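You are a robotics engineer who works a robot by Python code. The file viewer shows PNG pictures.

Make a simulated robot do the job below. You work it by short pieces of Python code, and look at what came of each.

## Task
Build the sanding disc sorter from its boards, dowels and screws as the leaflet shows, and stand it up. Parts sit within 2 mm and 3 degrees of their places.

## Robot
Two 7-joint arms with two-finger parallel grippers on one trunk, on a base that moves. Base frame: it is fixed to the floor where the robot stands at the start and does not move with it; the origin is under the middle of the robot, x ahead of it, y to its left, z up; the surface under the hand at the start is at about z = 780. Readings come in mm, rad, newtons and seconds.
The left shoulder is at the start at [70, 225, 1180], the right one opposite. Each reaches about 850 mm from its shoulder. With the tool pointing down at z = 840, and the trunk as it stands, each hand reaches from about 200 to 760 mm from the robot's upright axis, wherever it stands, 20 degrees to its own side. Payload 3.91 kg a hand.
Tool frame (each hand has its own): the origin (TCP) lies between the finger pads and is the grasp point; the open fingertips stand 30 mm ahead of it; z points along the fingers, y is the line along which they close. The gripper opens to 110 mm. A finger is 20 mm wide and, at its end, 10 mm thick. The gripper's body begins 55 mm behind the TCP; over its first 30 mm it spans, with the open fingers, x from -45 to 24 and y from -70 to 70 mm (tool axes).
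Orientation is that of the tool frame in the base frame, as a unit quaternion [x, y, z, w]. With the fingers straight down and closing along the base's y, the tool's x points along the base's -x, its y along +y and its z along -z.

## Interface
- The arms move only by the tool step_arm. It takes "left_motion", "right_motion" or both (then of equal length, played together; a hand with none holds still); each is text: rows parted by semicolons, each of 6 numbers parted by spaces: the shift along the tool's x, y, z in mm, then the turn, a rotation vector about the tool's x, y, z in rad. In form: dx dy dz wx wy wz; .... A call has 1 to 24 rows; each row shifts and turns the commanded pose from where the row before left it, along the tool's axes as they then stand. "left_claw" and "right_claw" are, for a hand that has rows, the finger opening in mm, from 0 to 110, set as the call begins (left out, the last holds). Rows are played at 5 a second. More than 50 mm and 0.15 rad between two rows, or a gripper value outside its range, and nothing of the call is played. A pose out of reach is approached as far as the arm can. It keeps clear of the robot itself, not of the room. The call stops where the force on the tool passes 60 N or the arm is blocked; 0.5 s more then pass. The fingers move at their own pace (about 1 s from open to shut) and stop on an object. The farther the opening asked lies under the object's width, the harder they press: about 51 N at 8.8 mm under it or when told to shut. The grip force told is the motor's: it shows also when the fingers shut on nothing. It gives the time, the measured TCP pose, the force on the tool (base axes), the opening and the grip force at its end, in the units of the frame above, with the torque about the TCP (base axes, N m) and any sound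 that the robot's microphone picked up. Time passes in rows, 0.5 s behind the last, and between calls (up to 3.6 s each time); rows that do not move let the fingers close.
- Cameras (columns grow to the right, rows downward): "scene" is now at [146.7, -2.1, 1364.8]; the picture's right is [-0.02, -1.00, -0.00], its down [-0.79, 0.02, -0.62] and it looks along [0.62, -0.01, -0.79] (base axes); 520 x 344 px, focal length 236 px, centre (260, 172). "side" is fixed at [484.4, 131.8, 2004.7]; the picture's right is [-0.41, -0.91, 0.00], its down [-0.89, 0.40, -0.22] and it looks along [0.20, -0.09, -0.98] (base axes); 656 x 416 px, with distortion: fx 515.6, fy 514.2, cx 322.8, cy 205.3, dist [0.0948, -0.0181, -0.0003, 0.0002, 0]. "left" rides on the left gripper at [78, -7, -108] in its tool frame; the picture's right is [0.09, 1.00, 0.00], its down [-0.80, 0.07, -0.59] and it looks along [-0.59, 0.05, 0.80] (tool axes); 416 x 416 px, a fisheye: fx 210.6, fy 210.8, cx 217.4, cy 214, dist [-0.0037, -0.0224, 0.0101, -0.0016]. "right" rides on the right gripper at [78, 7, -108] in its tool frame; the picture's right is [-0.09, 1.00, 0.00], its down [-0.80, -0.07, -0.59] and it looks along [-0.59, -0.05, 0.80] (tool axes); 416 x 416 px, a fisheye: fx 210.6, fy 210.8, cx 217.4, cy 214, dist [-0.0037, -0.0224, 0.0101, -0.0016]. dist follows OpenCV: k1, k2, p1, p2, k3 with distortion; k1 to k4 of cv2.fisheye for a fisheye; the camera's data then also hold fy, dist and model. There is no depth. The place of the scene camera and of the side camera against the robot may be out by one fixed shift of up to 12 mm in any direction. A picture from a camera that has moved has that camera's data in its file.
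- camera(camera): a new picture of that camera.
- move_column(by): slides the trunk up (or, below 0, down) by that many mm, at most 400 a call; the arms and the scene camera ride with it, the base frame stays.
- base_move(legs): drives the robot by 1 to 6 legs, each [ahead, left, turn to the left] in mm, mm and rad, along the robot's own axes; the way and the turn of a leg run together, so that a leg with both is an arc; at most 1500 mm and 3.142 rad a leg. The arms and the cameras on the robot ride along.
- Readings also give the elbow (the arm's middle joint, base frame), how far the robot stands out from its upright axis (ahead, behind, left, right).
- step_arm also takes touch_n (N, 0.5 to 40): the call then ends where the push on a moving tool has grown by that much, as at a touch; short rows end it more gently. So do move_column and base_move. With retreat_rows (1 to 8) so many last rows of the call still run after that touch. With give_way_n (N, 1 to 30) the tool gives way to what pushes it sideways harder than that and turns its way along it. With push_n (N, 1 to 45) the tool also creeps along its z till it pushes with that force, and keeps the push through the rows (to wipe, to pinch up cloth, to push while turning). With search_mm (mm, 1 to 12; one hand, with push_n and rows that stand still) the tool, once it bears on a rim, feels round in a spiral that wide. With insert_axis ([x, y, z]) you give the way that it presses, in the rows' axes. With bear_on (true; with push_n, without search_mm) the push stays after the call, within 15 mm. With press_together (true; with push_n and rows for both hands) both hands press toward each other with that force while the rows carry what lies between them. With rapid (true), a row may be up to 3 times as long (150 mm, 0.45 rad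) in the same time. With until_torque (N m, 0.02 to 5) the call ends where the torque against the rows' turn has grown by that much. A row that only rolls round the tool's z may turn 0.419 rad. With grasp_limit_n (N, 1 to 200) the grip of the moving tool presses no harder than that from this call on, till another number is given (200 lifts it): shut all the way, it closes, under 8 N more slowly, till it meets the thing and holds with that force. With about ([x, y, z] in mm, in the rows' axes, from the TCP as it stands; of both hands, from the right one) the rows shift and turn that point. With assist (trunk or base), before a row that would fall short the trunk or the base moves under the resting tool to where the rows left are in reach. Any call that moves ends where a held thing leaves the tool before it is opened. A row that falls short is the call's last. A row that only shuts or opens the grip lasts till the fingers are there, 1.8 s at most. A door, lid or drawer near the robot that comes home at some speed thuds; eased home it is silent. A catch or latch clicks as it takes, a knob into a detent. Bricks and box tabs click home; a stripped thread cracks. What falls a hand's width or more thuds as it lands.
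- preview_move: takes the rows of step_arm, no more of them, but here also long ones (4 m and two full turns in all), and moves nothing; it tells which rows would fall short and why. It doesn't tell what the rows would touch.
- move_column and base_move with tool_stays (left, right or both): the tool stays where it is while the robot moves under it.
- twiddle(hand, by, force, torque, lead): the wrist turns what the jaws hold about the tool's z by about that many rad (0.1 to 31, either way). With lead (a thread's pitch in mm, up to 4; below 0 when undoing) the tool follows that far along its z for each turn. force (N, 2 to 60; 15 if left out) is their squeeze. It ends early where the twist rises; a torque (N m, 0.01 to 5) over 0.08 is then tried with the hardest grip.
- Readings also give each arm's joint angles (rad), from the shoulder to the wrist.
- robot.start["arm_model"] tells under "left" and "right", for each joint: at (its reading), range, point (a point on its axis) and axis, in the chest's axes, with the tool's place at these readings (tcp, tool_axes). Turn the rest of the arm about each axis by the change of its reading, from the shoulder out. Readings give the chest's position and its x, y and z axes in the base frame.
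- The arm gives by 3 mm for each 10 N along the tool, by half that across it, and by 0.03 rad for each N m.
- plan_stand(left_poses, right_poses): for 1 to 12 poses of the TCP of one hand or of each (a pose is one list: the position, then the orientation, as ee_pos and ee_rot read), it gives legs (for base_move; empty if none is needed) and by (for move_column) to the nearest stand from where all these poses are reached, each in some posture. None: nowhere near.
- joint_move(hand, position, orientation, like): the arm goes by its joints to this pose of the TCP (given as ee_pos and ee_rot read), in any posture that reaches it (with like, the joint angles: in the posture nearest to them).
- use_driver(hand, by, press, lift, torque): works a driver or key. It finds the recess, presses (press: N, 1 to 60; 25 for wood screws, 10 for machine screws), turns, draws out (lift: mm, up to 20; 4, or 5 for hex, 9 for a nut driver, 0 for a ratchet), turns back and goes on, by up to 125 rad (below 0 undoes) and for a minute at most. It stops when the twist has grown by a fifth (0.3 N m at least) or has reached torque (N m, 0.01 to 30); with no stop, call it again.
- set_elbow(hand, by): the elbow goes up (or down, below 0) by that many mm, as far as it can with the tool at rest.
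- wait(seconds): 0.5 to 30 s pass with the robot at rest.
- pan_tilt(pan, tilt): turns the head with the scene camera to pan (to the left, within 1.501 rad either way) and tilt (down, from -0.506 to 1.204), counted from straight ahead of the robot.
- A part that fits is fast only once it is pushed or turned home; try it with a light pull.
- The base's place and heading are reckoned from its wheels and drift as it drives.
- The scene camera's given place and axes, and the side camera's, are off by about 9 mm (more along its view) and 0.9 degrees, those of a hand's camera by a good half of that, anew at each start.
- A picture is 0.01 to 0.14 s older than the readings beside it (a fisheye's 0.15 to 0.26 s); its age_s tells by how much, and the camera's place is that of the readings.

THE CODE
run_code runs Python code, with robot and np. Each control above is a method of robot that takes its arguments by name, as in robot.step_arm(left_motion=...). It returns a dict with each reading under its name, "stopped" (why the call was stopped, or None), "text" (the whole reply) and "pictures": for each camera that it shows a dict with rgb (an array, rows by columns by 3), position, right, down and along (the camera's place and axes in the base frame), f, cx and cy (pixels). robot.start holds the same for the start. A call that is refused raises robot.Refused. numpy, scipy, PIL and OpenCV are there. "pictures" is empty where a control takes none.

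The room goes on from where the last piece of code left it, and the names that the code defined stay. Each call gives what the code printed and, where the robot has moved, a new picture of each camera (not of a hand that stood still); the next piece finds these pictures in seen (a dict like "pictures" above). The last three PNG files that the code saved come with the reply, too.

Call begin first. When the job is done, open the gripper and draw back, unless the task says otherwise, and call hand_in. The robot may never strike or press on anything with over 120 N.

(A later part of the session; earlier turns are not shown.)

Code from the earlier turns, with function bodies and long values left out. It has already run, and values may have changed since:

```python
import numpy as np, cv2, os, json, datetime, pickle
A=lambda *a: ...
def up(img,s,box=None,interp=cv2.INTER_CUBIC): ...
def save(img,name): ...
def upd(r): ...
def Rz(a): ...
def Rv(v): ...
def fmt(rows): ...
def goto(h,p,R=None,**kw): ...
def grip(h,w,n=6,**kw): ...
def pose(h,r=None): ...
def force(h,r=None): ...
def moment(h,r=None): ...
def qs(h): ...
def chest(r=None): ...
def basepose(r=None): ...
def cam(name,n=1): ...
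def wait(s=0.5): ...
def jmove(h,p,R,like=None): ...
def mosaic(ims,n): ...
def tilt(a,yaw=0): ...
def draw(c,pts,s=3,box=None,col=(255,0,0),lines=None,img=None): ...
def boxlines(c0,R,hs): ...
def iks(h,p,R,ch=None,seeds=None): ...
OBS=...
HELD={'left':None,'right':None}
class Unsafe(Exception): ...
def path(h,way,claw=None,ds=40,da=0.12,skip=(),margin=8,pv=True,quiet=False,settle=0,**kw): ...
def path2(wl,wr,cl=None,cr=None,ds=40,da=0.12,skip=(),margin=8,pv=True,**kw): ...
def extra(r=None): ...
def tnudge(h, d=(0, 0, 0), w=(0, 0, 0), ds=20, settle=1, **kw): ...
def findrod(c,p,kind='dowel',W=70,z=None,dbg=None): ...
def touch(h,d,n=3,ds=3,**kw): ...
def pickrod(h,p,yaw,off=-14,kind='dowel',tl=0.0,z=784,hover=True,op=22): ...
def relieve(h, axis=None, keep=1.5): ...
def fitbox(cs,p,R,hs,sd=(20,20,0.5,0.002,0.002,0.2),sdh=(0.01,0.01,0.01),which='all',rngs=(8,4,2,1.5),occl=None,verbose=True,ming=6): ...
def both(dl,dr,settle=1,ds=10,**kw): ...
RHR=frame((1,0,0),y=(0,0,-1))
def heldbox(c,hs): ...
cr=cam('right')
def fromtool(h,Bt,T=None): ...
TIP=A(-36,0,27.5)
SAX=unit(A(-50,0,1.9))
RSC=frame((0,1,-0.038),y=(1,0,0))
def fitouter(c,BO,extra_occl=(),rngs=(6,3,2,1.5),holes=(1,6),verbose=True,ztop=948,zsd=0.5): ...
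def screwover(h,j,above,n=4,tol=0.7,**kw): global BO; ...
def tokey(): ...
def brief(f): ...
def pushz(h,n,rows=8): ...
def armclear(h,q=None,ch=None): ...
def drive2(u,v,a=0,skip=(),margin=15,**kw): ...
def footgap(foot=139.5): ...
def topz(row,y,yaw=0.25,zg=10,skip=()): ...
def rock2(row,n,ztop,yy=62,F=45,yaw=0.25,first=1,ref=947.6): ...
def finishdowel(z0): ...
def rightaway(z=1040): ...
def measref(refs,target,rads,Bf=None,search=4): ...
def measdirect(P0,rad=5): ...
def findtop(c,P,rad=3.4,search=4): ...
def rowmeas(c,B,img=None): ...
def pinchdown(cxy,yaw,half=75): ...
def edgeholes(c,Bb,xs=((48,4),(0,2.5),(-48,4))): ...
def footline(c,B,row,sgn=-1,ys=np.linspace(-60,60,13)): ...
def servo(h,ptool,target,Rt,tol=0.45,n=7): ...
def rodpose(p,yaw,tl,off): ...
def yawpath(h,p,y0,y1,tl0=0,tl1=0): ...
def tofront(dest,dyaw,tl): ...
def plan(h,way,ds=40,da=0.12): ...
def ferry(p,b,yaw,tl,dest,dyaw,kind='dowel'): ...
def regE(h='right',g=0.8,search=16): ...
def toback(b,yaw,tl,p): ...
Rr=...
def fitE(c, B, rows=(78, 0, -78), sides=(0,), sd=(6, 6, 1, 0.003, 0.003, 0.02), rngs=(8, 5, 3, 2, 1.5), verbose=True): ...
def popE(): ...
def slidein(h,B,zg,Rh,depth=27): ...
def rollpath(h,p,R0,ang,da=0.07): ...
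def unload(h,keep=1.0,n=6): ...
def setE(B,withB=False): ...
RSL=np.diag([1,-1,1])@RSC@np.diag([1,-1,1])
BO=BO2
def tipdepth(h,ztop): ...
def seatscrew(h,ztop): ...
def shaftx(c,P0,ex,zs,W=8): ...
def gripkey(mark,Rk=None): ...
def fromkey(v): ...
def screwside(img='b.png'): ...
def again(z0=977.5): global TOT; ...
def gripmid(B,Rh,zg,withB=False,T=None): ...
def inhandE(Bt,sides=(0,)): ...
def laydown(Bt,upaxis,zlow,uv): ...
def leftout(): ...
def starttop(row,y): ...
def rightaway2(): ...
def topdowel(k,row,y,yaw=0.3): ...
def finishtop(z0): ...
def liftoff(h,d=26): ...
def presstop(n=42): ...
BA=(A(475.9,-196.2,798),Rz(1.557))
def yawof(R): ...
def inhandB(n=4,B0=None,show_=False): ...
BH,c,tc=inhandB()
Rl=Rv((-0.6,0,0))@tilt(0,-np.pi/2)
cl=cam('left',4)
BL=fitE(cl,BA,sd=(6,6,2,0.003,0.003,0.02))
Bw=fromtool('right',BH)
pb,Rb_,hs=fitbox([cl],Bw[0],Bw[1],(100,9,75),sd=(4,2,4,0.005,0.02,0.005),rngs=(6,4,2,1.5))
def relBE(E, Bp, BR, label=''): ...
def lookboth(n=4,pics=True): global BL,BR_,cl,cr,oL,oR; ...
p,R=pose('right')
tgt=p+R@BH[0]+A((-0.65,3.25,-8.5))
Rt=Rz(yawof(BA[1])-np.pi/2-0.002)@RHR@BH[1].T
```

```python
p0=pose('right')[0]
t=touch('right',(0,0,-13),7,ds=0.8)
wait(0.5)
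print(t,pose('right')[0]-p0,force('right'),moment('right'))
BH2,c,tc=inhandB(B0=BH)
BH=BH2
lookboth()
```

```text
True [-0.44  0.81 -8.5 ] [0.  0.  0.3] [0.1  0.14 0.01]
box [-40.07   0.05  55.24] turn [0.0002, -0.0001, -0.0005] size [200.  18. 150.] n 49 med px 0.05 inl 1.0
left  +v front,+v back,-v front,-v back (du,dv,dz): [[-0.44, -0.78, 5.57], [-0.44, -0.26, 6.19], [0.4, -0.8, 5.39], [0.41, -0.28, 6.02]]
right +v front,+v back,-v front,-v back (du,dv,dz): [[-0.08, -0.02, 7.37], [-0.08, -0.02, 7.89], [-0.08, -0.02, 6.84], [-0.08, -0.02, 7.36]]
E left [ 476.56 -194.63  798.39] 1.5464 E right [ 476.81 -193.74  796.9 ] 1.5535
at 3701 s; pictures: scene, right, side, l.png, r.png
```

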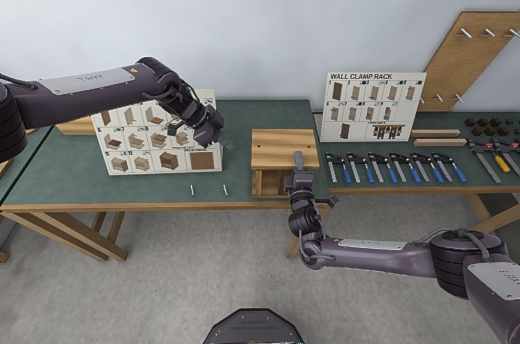

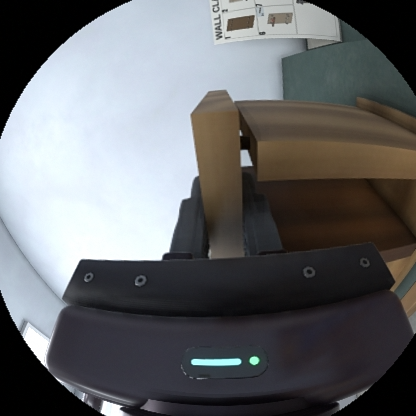

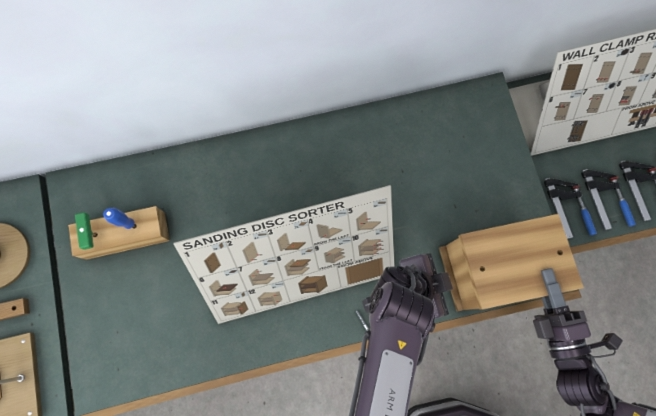

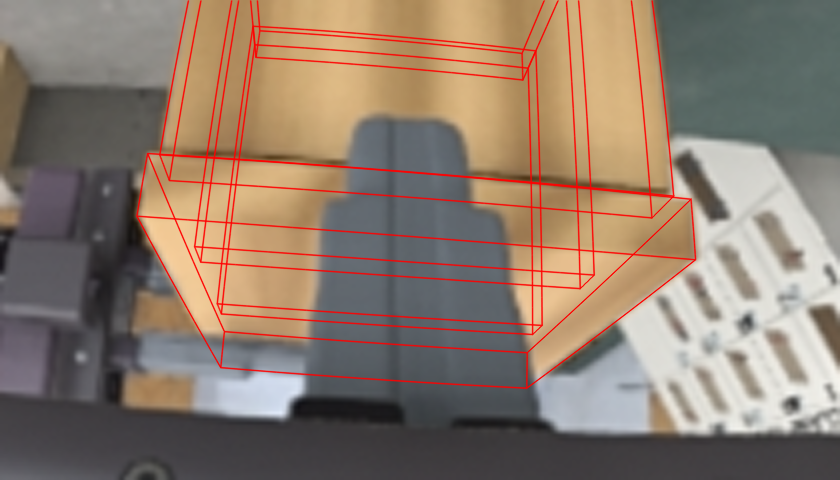

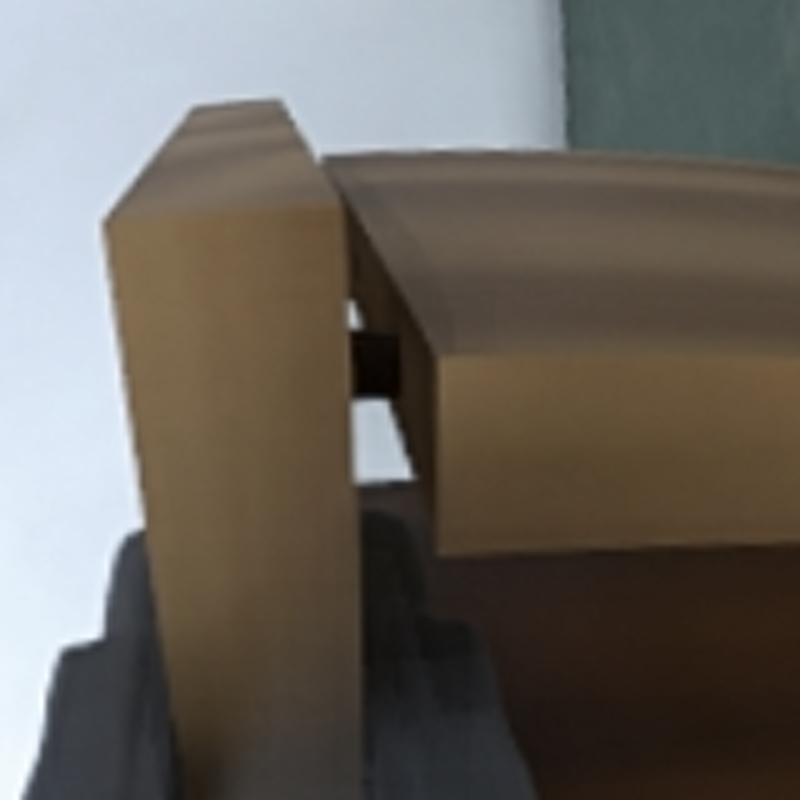

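```python
grip('right',44,7)
print(force('right'))
r=tnudge('right',(0,0,-75),ds=6,touch_n=5); print(r['stopped'])
HELD['right']=None
BA=(A((476.7,-194.2,798.)),Rz(1.552))
setE(BA,True); 
OBS['sideB']=(BA[0]+A((0,0,165)),BA[1],A((100,75,9))) if isinstance(OBS['sideB'],tuple) else OBS['sideB']
print(OBS['sideB'])
brief(pushz); brief(both); brief(liftoff); brief(rock2); brief(topz); brief(path2); brief(relieve)
```

```text
[-1.35 -0.38  0.2 ]
None
(array([ 476.7, -194.2,  963. ]), array([[ 0.02, -1.  ,  0.  ],
       [ 1.  ,  0.02,  0.  ],
       [ 0.  ,  0.  ,  1.  ]]), array([100.,  75.,   9.]))
pushz : step h Z6 rows * n ('push_n',) () pose h () 0 2 force h () None
both : =>rows; max 1 int np ceil max np linalg norm dl () np linalg norm dr () () ds / () () () =>n; 'left' dl 'right' dr =>h, d; pose h () 1 =>R; fmt np r_ R T A d () @ n / 0 0 0 n * np zeros 6 () settle * + () rows, h '_motion' + upd robot step_arm () rows kw () () =>r; r 'stopped' print 'STOPPED' r 'stopped' None 150 () r None
liftoff : nudge h 0 0 d 13 1 ('ds', 'settle') () None
rock2 : tuple <code object <genexpr> at 0x7f7d491a0130, file "code152", line 2> ('sh1', 'sh2', 'sh3', 'sideB') () () =>sk; range n () =>k; yy, first * -1 k ** * =>y; BA 0 BA 1 A row, y 0 () @ + =>top, ztop; top 2 path 'right' top A 0 0 38 () + tilt 0 yaw () sk 30 1 4 ('skip', 'ds', 'settle', 'margin') () touch 'right' (0, 0, -17) 4 2.5 ('n', 'ds') () =>t; pose 'right' () 0 2 30 - =>za; step 'right' Z6 12 * F ('push_n',) () force 'right' () round 0 () =>Fz; pose 'right' () 0 2 30 - =>zb; print y, t 'before' round za, ref - 1 () 'under load' round zb, ref - 1 () Fz () extra () relieve 'right' () nudge 'right' (0, 0, 12) () max zb, ref () 1 + =>ztop; ztop None
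topz : BA 0 BA 1 A row, y 150 () @ + =>top; tuple <code object <genexpr> at 0x7f7d491a0230, file "code151", line 9> ('sh1', 'sh2', 'sh3', 'sideB') () () tuple skip () + =>sk; path 'right' top A 0 0 30 zg + 5 + () + tilt 0 yaw () sk 30 1 ('skip', 'ds', 'settle') () touch 'right' 0 0 zg 9 - 4 1.5 ('n', 'ds') () =>t; pose 'right' () 0 2 30 - =>z; t z None np nan None
path2 : len wl () len wr () bool(==) ('left', 'right') h =>h, h; pose h () =>h; =>cur; dict cur () =>st; ('left', 'right') =>ps; ('left', 'right') =>ws; zip wl, wr () =>a, b; =>tg; 'left' a 'right' b =>h; =>q; =>Q; q cur h 0 A q () Q cur h 1 Q tg h max cur da ds tg <code object <genexpr> at 0x7f7d4a0c75a0, file "<string>", line 73> tg () () =>n; tg =>h, ps; h interp cur h tg h () 'n' n () += ws, h append tg h () tg =>cur; ps h =>h, h; torows st, h ps, h () () =>rows; =>h; len rows 'left' () =>n; 'left' cl 'right' cr =>h; =>c; check h, ps h None None max 1 n 12 // () ps, h -1 + max gap h () c 0 () skip, margin () pv robot preview_move () ps h =>h, h; '_motion' + fmt n 24 bool(<=) rows h torows st, h ws, h () () () =>h; () 'text' =>t; t startswith 'every' () Unsafe t () range 0 n 24 () =>i; ps h =>h, h; '_motion' + fmt rows h i i 24 + () =>a; =>h; cl cl, a 'left_claw' cr cr, a 'right_claw' upd robot step_arm () a kw () () =>r; r 'stopped' print 'STOPPED' r 'stopped' None 150 () extra r () r None ps =>h; pose h () =>pm; =>Rm; np linalg norm pm cur h 0 - () =>e; np linalg norm rv Rm T cur h 1 @ () () =>ea; e 5 bool(>) ea 0.03 bool(>) print 'SHORT' h pm cur h 0 - round ea 3 () () extra r () r None =>h; =>h; =>h; =>h;
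relieve : range 5 () =>i; axis pose h () 1 None None 2 A axis () =>ax; force h () ax @ =>F; F, keep 1.2 + bool(<) nudge h, ax F, keep - * 0.33 * 2 ('settle',) () force h () None
at 3708 s; pictures: scene, right, side
```

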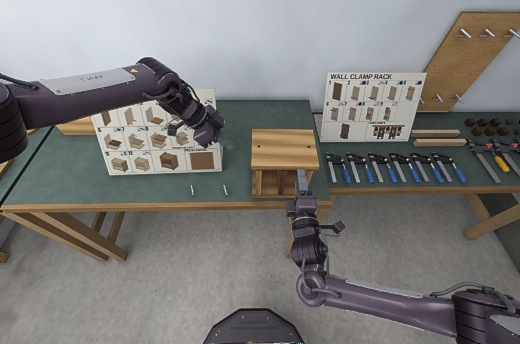

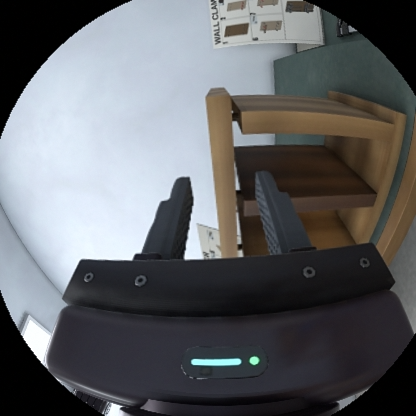

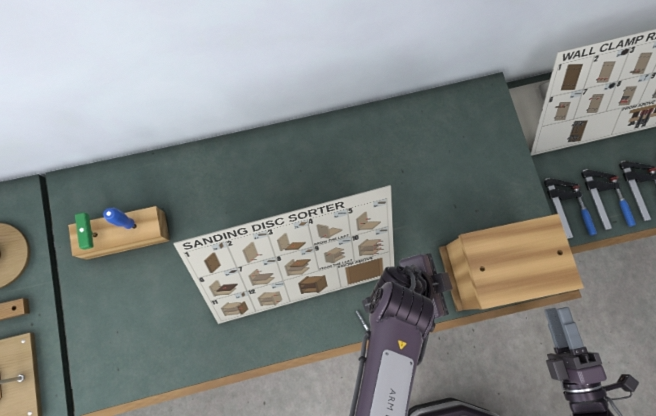

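```python
goto('right',(345,-236,1090),claw=30)
path('right',[(A((350,-280,1110)),Rv((0,-0.7,0))@tilt(0,np.pi/2)),(A((380,-200,1090)),tilt(0,np.pi/2))],claw=0)
goto('left',(400,10,1090),tilt(0,-np.pi/2))
print(qs('left'),qs('right'))
drive2(-110,-194,0)
print(basepose(),pose('left')[0],pose('right')[0])
Rl=tilt(0,-np.pi/2);Rr=tilt(0,np.pi/2)
path2([(A((476,-194+80,1050)),Rl)],[(A((476,-194-80,1050)),Rr)])
print(qs('left'),qs('right'))
cl=cam('left',3);cr=cam('right',3)
Bw=(BA[0]+A((0,0,165)),BA[1])
for c_ in (cl,cr):
    pb,Rb_,hs=fitbox([c_],Bw[0],Bw[1],(100,75,9),sd=(10,10,3,0.005,0.005,0.02),rngs=(10,6,4,2,1.5))
save(draw(cr,[],lines=list(boxlines(pb,Rb_,(100,75,9))),s=2),'r.png')
```

```text
Traceback (most recent call last):
  File "code252", line 2, in <module>
    path('right',[(A((350,-280,1110)),Rv((0,-0.7,0))@tilt(0,np.pi/2)),(A((380,-200,1090)),tilt(0,np.pi/2))],claw=0)
    ~~~~^^^^^^^^^^^^^^^^^^^^^^^^^^^^^^^^^^^^^^^^^^^^^^^^^^^^^^^^^^^^^^^^^^^^^^^^^^^^^^^^^^^^^^^^^^^^^^^^^^^^^^^^^^^
Unsafe: right hand would fall short: row 13, 14 (row 13: joint 6 at its end (1 is at the shoulder); short by 7.0 mm and 0.07 rad; another posture of the arm reaches the last pose; with assist the robot looks for a place from which the rows are in reach)
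at 3710 s; pictures: scene, right, side
```

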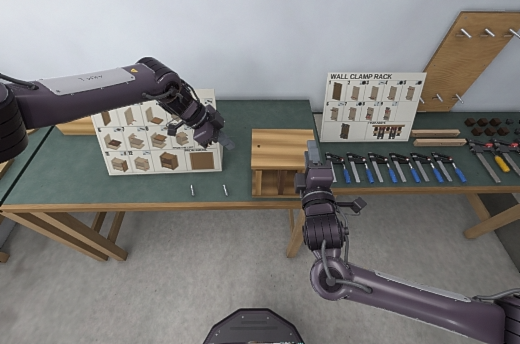

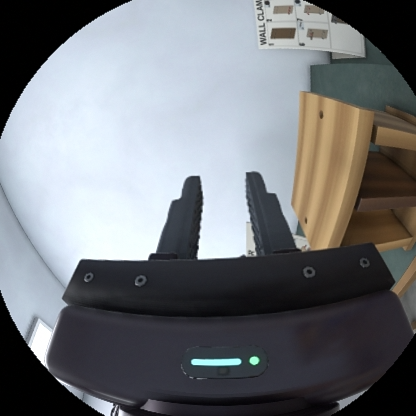

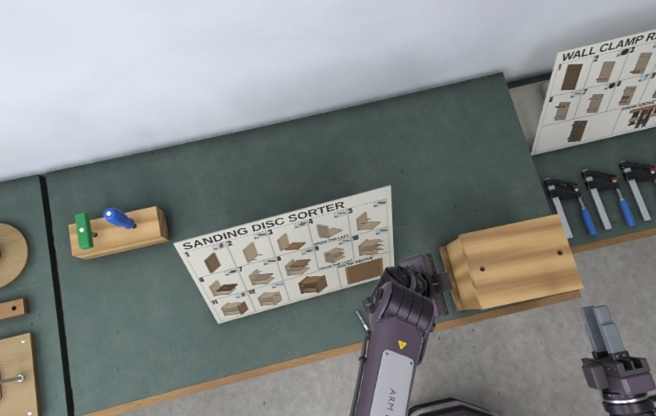

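```python
print(chest()[0],qs('right'))
def trypaths(h,cands,**kw):
    for w in cands:
        try:
            path(h,w,**kw); return True
        except Unsafe as e: print('no:',str(e)[:160])
    return False
cands=[[(A((350,-250,1070)),Rv((0,-0.7,0))@tilt(0,np.pi/2)),(A((350,-240,1050)),tilt(0,np.pi/2))],
       [(A((380,-240,1070)),Rv((0,-0.7,0))@tilt(0,np.pi/2)),(A((340,-240,1040)),tilt(0,np.pi/2))],
       [(A((380,-240,1070)),Rv((0,-0.7,0))@tilt(0,np.pi/2)),(A((380,-240,1050)),Rv((0,-0.3,0))@tilt(0,np.pi/2))]]
print(trypaths('right',cands,claw=0),qs('right'),pose('right')[0])
```

```text
[-145.55  -93.08 1359.6 ] [ 0.26  0.71 -1.28  2.01  1.24 -0.38 -1.27]
no: right hand would fall short: row 14 (row 14: joint 6 at its end (1 is at the shoulder); short by 3.0 mm and 0.087 rad; another posture of the arm reaches the la
no: right hand would fall short: row 14 (row 14: joint 6 at its end (1 is at the shoulder); short by 4.0 mm and 0.07 rad; another posture of the arm reaches the las
True [ 0.24 -0.06 -0.14  1.85 -0.27 -1.8  -1.19] [ 381.28 -239.79 1050.6 ]
at 3713 s; pictures: scene, right, side
```

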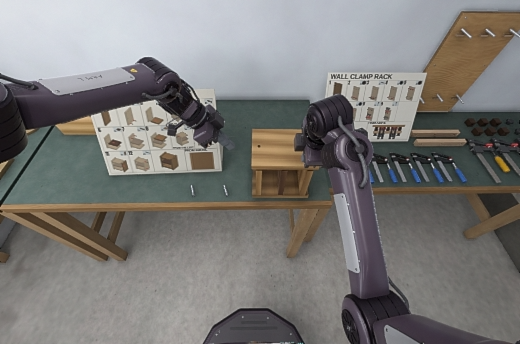

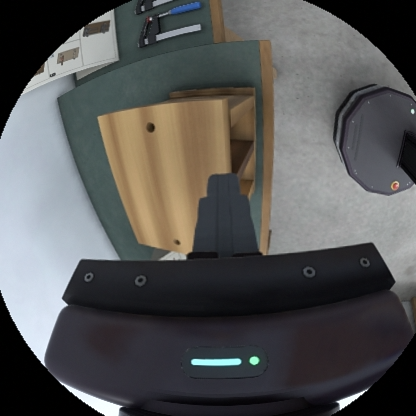

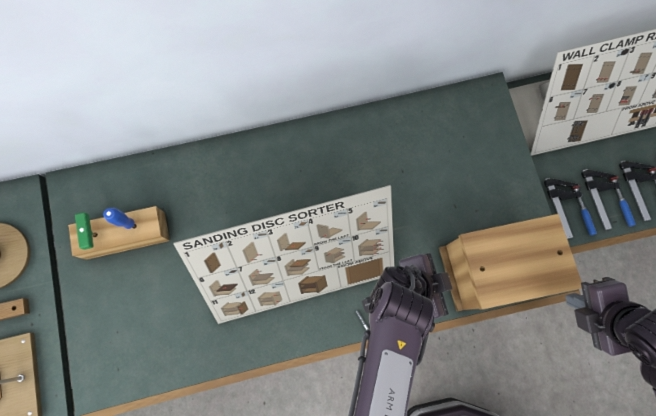

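```python
goto('right',(320,-280,1090),Rv((0,-0.5,0))@tilt(0,np.pi/2))
print(qs('right'),armclear('right'))
r=upd(robot.set_elbow(hand='right',by=200)); print(qs('right'),armclear('right'))
r=upd(robot.set_elbow(hand='right',by=150)); print(qs('right'),armclear('right'),pose('right')[0])
```

```text
[-0.02 -0.03 -0.05  2.23 -0.31 -1.71 -1.25] (281, 'sideB', [-73.0, -308.0, 1060.0])
[ 0.4   0.59 -0.81  2.15  1.42 -1.88 -2.06] (266, 'sideB', [26.0, -473.0, 1127.0])
[ 0.39  0.58 -0.81  2.15  1.41 -1.88 -2.06] (266, 'sideB', [25.0, -473.0, 1127.0]) [ 321.2  -280.84 1090.2 ]
at 3717 s; pictures: scene, right, side
```

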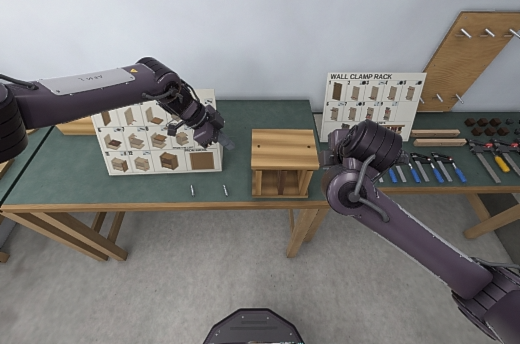

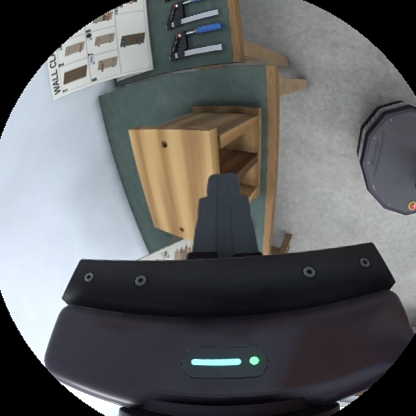

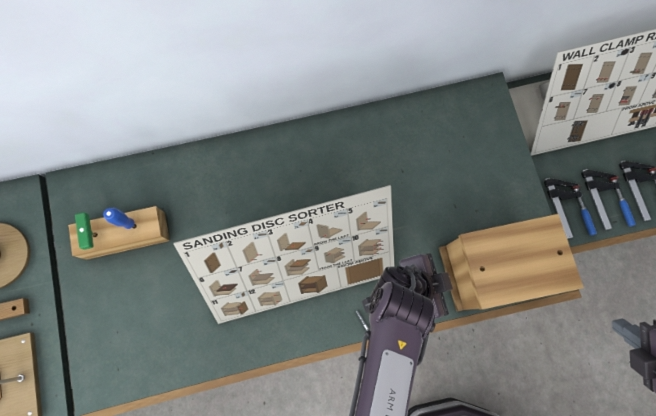

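```python
goto('left',(420,40,1090),tilt(0,-np.pi/2))
drive2(-290,-190,0)
print(basepose(),pose('left')[0],pose('right')[0])
jmove('right',A((180,-380,1100)),tilt(0,np.pi/2),like=[1.98,0.65,-2.07,1.8,-1.26,0.26,1.1])
print(qs('right'),pose('right')[0],qs('left'))
```

```text
>> stops so far: 2, the hardest at 79 N
[-290.65 -189.85   -0.01] [ 282.69  -59.34 1091.  ] [ 184.54 -379.89 1088.9 ]
[ 2.    0.68 -2.1   1.87 -1.23  0.24  1.12] [ 179.38 -380.   1100.5 ] [ 1.86  0.37 -2.07  1.34 -1.25  0.35  0.97]
at 3727 s; pictures: scene, right, left, side
```

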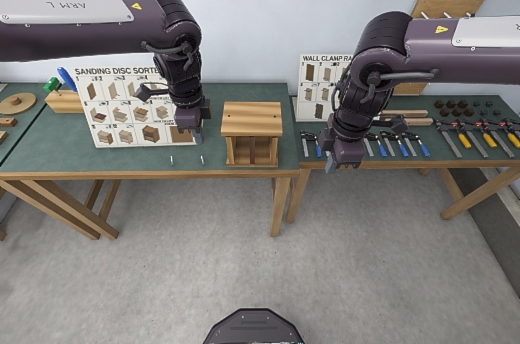

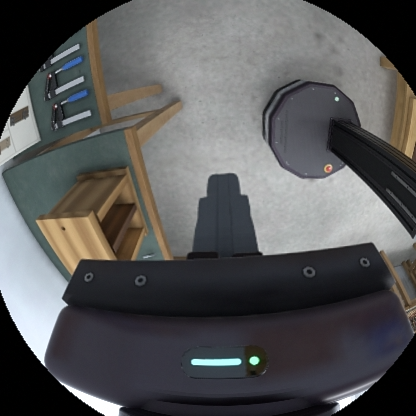

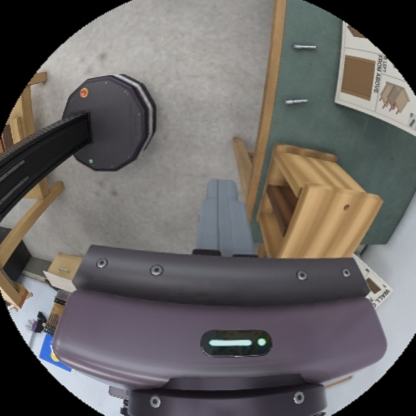

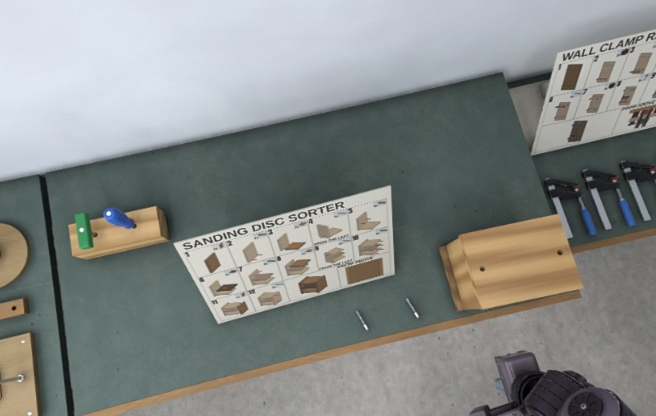

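```python
Rl=tilt(0,-np.pi/2);Rr=tilt(0,np.pi/2)
path2([(A((240,-60,1080)),Rl)],[(A((240,-320,1080)),Rr)])
drive2(-80,-194,0)
path2([(A((476,-194+95,1050)),Rl)],[(A((476,-194-95,1050)),Rr)])
print(basepose(),qs('left'),qs('right'))
cl=cam('left',3);cr=cam('right',3)
Bw=(BA[0]+A((0,0,165)),BA[1]);res_=[]
for c_ in (cl,cr):
    pb,Rb_,hs=fitbox([c_],Bw[0],Bw[1],(100,75,9),sd=(10,10,3,0.005,0.005,0.02),rngs=(14,10,6,4,2,1.5)); res_.append((pb,Rb_))
save(mosaic([draw(c_,[],lines=list(boxlines(*b_,(100,75,9))),s=2) for c_,b_ in zip((cl,cr),res_)],2),'r.png')
```

```text
>> stops so far: 2, the hardest at 79 N
[ -77.82 -197.36   -0.01] [ 1.77  0.32 -2.04  1.36 -1.21  0.27  1.06] [ 1.79  0.25 -2.08  1.33 -1.17  0.3   1.08]
box [ 477.16 -194.82  962.95] turn [0.0002, -0.0007, -0.0087] size [200. 150.  18.] n 64 med px 0.1 inl 0.91
box [ 476.88 -196.01  963.17] turn [-0.0016, -0.0021, -0.0018] size [200. 150.  18.] n 66 med px 0.09 inl 0.95
at 3733 s; pictures: scene, right, left, side, r.png
```

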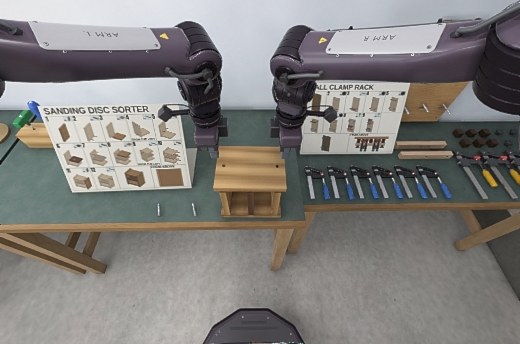

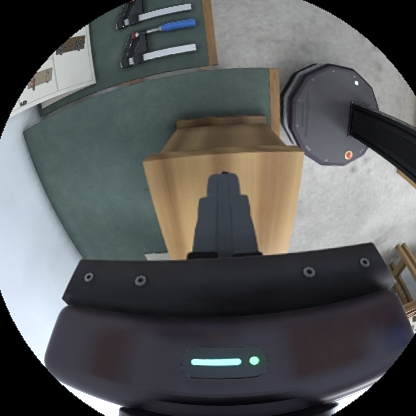

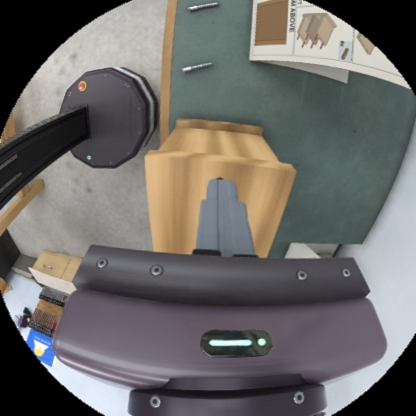

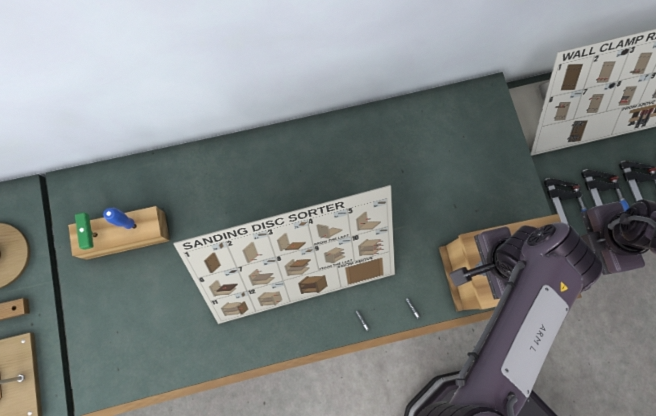

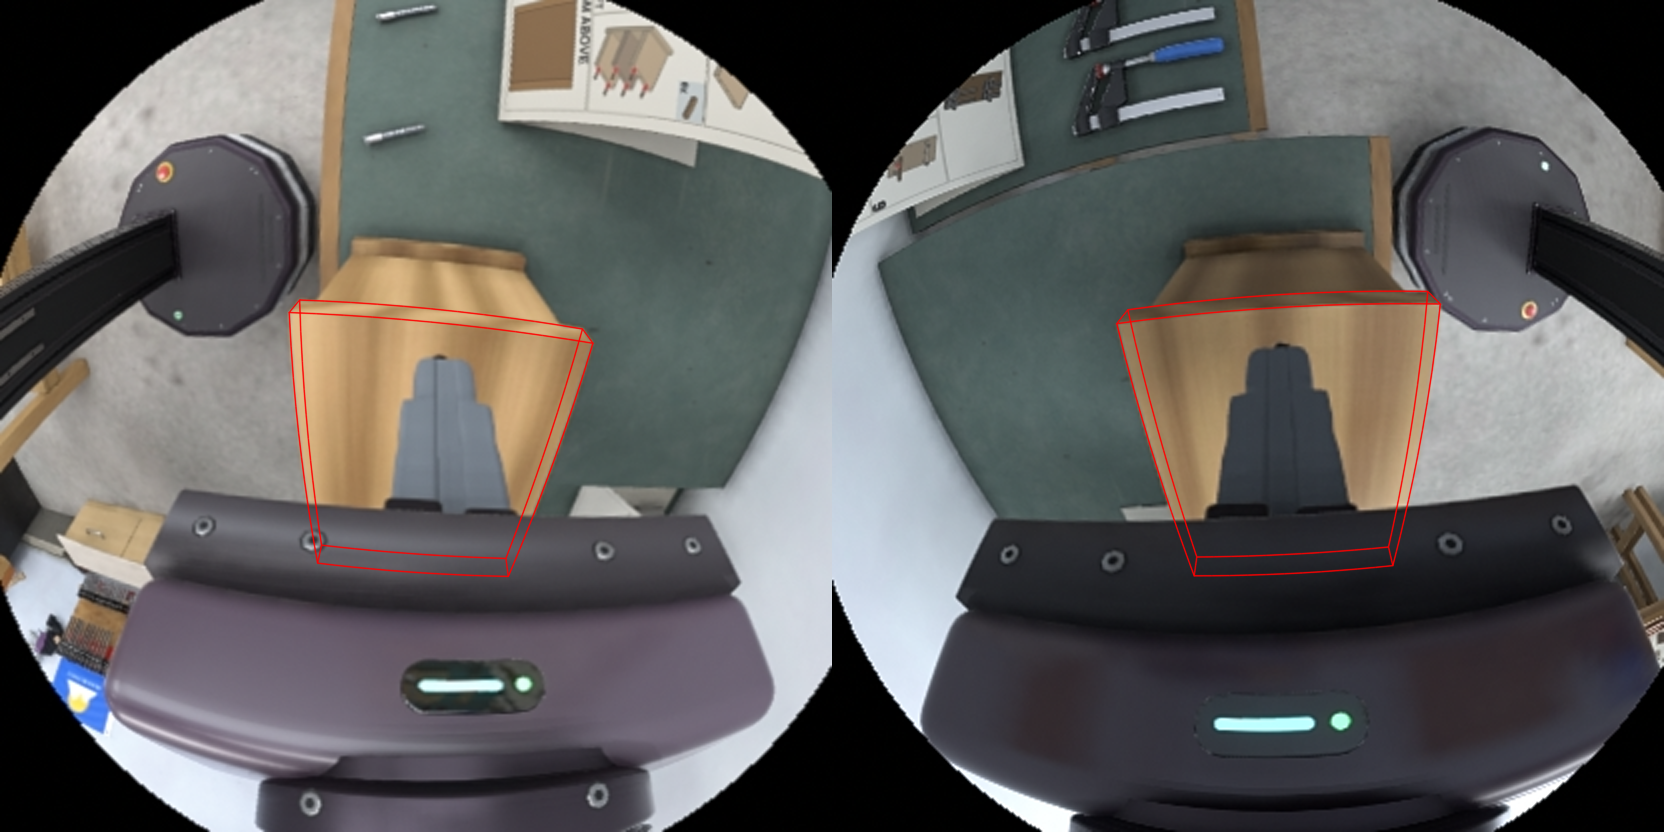

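```python
BA=(A((477.0,-195.4,798.)),Rz(1.548)); setE(BA,True); OBS['sideB']=(BA[0]+A((0,0,165)),BA[1],A((100,75,9)))
PL_=BA[0]+BA[1]@A((76,0,0)); PR_=BA[0]+BA[1]@A((-76,0,0))
path2([(A((PL_[0],PL_[1],1012)),Rl)],[(A((PR_[0],PR_[1],1012)),Rr)],cl=30,cr=30,skip=('sideB','dow','sh1','sh2','sh3'))
wait(0.5)
tl_=touch('left',(0,0,-14),3,ds=1.0); zl0=pose('left')[0][2]-30
tr_=touch('right',(0,0,-14),3,ds=1.0); zr0=pose('right')[0][2]-30
print(tl_,zl0,force('left'),tr_,zr0,force('right'))
def push2(F,n=10):
    z=fmt([np.zeros(6)]*n)
    r=upd(robot.step_arm(left_motion=z,right_motion=z,push_n=F))
    print(F,'tips',round(pose('left')[0][2]-30,1),round(pose('right')[0][2]-30,1),'F',np.round(force('left'),0),np.round(force('right'),0),r['stopped'],'|',extra(r))
    return r
r=push2(20)
print(r['text'][-700:])
```

```text
True 973.6 [-0.44  0.08 -0.6 ] True 972.5 [-0.17 -0.15  0.  ]
   >> stops so far: 2, the hardest at 79 N
20 tips 970.5 970.5 F [-0.  3. 20.] [ 0. -4. 19.] None | None
3.5, 18.9]
right_mean force: [-0.09, -1.86, 16.93]
right_moment: [-0.08, 0.2, 0.07]
right_finger_gap: 30.0
right_finger_force: 0.0
right_joint angles: [1.674, 0.182, -2.098, 1.229, -1.11, 0.257, 1.068]
right_elbow: [92.1, -517.6, 1379.6]
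left joints allow a turn about the tool's z of: [4.363, -2.094]
right joints allow a turn about the tool's z of: [2.094, -4.363]
trunk travel left (down, up): [-853.0, 87.0]
robot x, y, heading: [-186.8, -164.0, -0.285]
stands out: [609.0, 265.0, 356.0, 341.0]
chest position: [-184.3, -164.2, 1358.3]
chest axes: [[0.9585, -0.2851, -0.0009], [0.2851, 0.9585, -0.0001], [0.0009, -0.0002, 1.0]]
head pan, tilt: [-0.002, 0.949]
stops so far: 2, the hardest at 79 N
at 3744 s; pictures: scene, right, left, side
```

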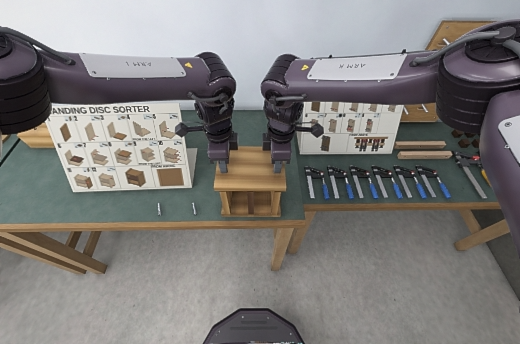

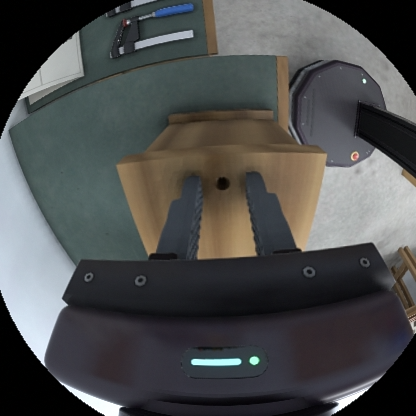

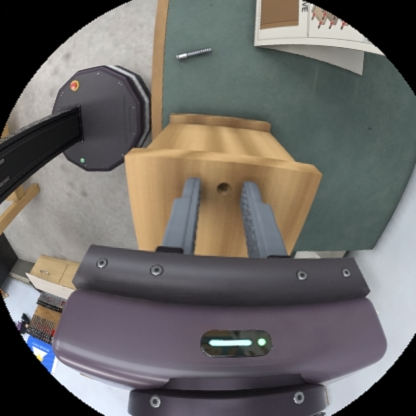

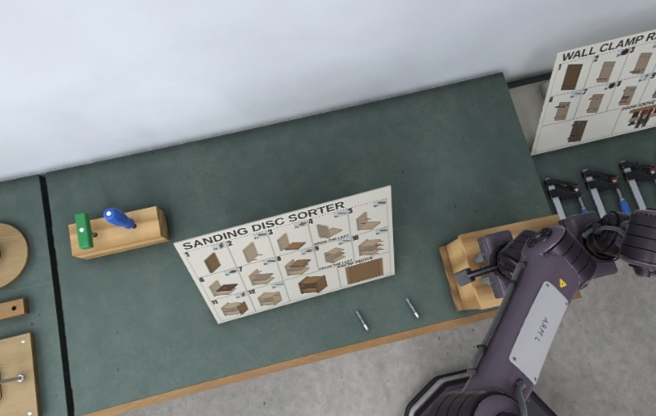

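```python
r=push2(30)
if not r['stopped']: r=push2(38,12)
```

```text
>> stops so far: 2, the hardest at 79 N
30 tips 969.1 969.6 F [-1.  3. 32.] [ 1. -4. 28.] None | None
   >> stops so far: 2, the hardest at 79 N
38 tips 967.2 970.0 F [-2.  4. 38.] [ 2. -4. 38.] None | None
at 3749 s; pictures: scene, side
```

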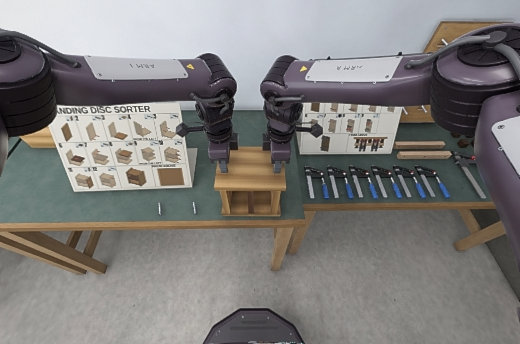

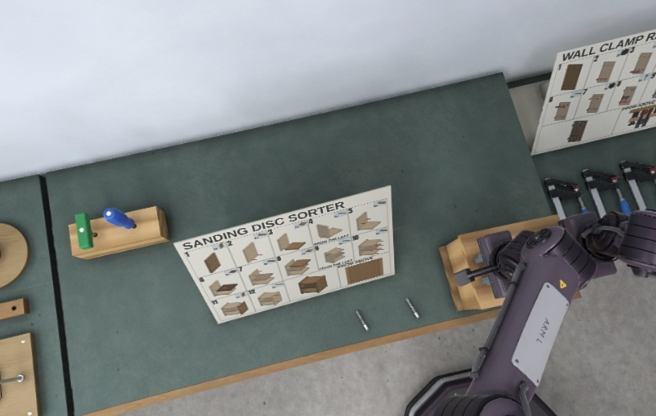

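```python
r=push2(44,12)
both((0,0,30),(0,0,30),ds=13) if False else None
import inspect; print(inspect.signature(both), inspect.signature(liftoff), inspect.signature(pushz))
```

```text
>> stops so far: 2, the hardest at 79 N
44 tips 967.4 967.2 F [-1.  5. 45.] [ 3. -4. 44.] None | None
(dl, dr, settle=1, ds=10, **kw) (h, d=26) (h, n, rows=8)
at 3751 s; pictures: scene, side
```

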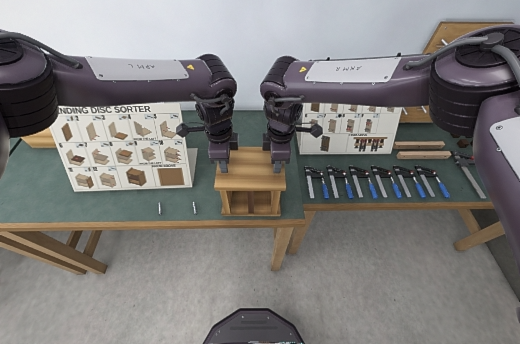

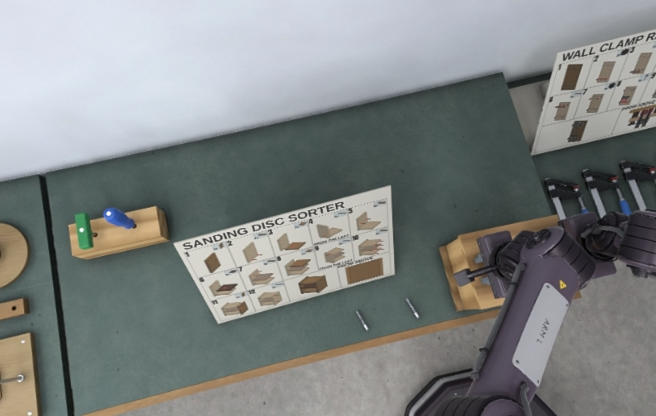

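```python
r=push2(44,8)
both((0,0,32),(0,0,32),ds=16)
print(force('left'),force('right'))
OBS['sideB']=(BA[0]+A((0,0,159)),BA[1],A((100,75,9)))
SK=('sideB','dow','sh1','sh2','sh3')
def feel2(yy,F=None):
    pl=BA[0]+BA[1]@A((78,yy,0)); pr=BA[0]+BA[1]@A((-78,yy,0))
    path2([(A((pl[0],pl[1],1006)),Rl)],[(A((pr[0],pr[1],1006)),Rr)],cl=12,cr=12,skip=SK)
    wait(0.5)
    tl_=touch('left',(0,0,-13),3,ds=1.0); zl=pose('left')[0][2]-30
    tr_=touch('right',(0,0,-13),3,ds=1.0); zr=pose('right')[0][2]-30
    print('y',yy,tl_,round(zl,1),tr_,round(zr,1))
    if F: push2(F,10)
    both((0,0,26 if F else 12),(0,0,26 if F else 12),ds=13)
feel2(48,35); feel2(-48,35)
```

```text
>> stops so far: 2, the hardest at 79 N
44 tips 967.4 967.2 F [-0.  6. 43.] [ 2. -5. 45.] None | None
[ 0.63 -0.03  0.1 ] [ 0.03 -0.82  0.1 ]
y 48 True 967.2 True 966.9
   >> stops so far: 2, the hardest at 79 N
35 tips 966.7 965.8 F [-2.  7. 33.] [-2. -6. 35.] None | None
y -48 True 967.9 True 966.8
   >> stops so far: 2, the hardest at 79 N
35 tips 966.5 967.0 F [ 0.  2. 34.] [-0. -2. 33.] None | None
at 3777 s; pictures: scene, right, left, side
```

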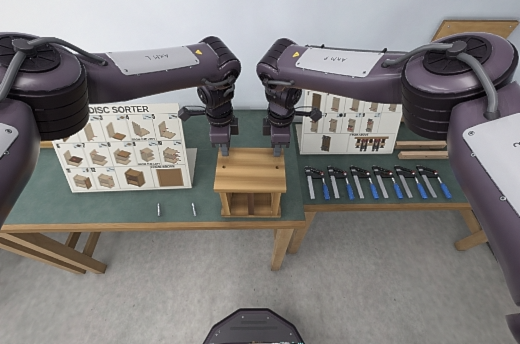

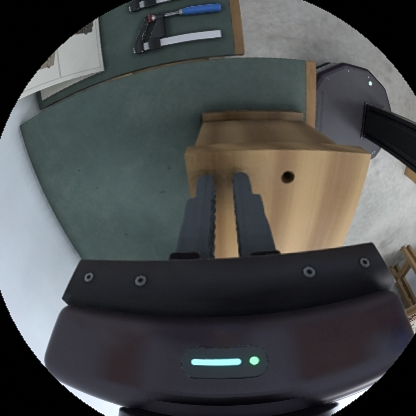

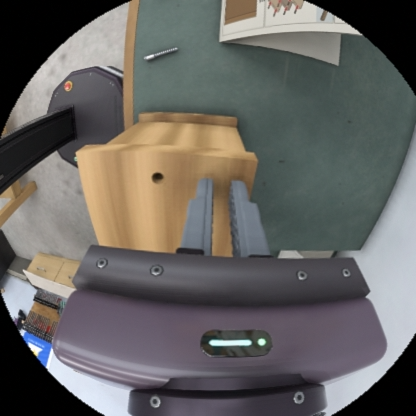

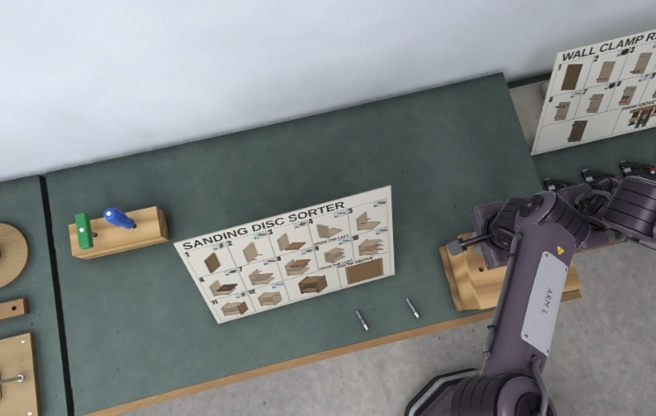

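```python
path2([(A((400,-60,1080)),Rl)],[(A((400,-320,1080)),Rr)],skip=SK) if False else both((0,0,60),(0,0,60),ds=15)
import linecache
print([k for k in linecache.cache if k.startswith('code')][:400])
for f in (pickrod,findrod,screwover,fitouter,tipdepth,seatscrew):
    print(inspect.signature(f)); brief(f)
print(RSC,RSL,TIP,SAX,BO,sep='\n')
```

```text
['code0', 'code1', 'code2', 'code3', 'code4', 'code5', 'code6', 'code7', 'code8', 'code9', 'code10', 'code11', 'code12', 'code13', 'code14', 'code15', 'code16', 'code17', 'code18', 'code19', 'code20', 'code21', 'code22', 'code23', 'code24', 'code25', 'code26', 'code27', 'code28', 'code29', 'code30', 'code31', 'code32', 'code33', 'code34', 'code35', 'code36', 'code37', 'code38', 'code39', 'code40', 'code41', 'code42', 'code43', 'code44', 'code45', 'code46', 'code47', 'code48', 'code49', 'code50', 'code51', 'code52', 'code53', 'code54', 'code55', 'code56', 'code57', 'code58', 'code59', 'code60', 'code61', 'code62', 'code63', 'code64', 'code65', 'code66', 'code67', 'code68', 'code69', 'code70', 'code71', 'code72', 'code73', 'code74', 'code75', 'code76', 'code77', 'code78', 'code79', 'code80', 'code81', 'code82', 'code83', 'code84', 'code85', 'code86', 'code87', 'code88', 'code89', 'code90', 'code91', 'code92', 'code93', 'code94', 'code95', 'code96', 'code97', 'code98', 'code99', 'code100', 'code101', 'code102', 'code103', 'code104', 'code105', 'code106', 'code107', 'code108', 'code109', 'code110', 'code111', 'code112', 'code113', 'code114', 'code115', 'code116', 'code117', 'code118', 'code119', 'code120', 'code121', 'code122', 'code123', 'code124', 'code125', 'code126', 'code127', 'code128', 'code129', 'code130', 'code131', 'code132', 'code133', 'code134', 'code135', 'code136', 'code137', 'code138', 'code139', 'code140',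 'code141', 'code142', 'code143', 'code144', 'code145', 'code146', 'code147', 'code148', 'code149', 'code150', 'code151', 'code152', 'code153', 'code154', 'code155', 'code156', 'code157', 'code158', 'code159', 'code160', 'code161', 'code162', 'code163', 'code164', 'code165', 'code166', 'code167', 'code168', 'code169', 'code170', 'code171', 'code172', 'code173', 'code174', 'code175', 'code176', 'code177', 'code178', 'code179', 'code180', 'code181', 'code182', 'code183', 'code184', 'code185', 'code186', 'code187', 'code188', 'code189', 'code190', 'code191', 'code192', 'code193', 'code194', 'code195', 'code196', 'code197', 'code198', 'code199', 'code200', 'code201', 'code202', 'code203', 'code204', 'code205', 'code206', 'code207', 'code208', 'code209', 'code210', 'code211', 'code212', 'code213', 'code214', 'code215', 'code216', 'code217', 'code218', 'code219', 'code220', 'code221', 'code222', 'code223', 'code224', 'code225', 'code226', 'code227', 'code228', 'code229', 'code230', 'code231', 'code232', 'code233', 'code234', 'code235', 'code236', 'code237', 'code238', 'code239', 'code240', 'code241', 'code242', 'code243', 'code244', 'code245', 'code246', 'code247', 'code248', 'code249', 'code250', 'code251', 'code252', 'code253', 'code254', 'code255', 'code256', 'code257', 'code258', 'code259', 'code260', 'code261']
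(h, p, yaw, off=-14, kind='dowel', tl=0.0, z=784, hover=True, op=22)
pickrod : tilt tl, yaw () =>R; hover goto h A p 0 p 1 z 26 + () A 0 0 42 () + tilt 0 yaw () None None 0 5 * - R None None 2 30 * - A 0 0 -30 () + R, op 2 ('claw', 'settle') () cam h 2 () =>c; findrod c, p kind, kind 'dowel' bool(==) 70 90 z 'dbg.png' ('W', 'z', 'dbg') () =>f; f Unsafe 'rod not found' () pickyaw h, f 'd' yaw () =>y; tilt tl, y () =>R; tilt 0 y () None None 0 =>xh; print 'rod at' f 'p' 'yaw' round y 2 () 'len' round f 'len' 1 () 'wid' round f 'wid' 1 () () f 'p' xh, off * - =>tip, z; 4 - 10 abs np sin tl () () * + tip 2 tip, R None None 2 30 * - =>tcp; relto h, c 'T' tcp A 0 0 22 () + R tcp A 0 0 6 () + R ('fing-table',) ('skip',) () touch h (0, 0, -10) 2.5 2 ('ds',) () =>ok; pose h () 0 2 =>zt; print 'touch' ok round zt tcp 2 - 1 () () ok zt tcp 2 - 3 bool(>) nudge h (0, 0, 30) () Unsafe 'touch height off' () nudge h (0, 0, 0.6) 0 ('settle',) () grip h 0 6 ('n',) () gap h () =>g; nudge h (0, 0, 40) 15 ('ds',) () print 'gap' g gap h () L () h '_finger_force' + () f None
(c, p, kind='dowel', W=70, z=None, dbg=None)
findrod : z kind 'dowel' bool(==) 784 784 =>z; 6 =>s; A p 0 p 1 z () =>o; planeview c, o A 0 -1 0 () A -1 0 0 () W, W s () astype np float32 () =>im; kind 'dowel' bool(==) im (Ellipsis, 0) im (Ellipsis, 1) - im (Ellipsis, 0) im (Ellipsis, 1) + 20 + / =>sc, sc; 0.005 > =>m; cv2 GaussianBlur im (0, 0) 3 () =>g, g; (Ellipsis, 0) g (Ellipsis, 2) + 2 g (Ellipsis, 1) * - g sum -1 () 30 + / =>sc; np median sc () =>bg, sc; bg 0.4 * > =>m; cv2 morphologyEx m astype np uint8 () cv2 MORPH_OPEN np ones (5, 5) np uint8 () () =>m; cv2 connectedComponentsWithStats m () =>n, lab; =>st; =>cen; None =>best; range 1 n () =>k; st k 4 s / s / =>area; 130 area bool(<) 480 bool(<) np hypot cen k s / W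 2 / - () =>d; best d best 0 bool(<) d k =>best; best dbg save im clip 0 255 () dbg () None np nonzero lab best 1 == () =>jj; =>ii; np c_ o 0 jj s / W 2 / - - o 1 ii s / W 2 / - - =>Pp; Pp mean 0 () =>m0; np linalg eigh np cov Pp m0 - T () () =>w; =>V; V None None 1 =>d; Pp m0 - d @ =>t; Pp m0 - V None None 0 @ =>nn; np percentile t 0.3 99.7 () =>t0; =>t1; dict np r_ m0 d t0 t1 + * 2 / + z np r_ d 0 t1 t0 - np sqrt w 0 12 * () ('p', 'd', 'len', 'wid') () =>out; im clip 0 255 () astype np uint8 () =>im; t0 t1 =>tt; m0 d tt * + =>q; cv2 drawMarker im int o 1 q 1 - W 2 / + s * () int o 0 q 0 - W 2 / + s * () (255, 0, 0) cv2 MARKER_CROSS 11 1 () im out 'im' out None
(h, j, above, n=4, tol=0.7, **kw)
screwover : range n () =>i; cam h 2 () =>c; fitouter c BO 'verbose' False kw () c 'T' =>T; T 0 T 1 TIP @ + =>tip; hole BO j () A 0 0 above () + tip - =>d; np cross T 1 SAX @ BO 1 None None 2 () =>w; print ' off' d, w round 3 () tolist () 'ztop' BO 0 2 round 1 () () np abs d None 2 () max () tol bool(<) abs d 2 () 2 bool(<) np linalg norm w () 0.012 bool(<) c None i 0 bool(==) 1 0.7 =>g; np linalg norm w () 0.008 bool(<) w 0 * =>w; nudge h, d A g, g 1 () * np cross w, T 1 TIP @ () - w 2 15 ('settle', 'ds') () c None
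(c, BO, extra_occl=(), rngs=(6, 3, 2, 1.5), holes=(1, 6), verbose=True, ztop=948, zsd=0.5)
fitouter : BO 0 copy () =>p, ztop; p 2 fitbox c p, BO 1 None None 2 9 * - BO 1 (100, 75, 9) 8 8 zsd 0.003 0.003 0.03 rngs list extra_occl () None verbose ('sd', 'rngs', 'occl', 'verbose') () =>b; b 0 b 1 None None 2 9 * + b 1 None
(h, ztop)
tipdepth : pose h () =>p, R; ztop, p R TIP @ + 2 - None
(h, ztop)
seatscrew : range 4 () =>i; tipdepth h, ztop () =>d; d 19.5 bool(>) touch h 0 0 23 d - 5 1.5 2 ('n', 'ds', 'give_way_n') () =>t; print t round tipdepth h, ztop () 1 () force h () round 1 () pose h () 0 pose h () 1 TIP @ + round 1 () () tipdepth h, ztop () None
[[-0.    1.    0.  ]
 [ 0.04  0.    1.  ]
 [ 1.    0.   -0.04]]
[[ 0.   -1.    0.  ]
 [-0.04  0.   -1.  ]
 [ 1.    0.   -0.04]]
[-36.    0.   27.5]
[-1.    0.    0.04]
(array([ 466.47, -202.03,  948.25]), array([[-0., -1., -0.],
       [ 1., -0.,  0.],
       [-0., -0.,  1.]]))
at 3778 s; pictures: scene, right, left, side
```

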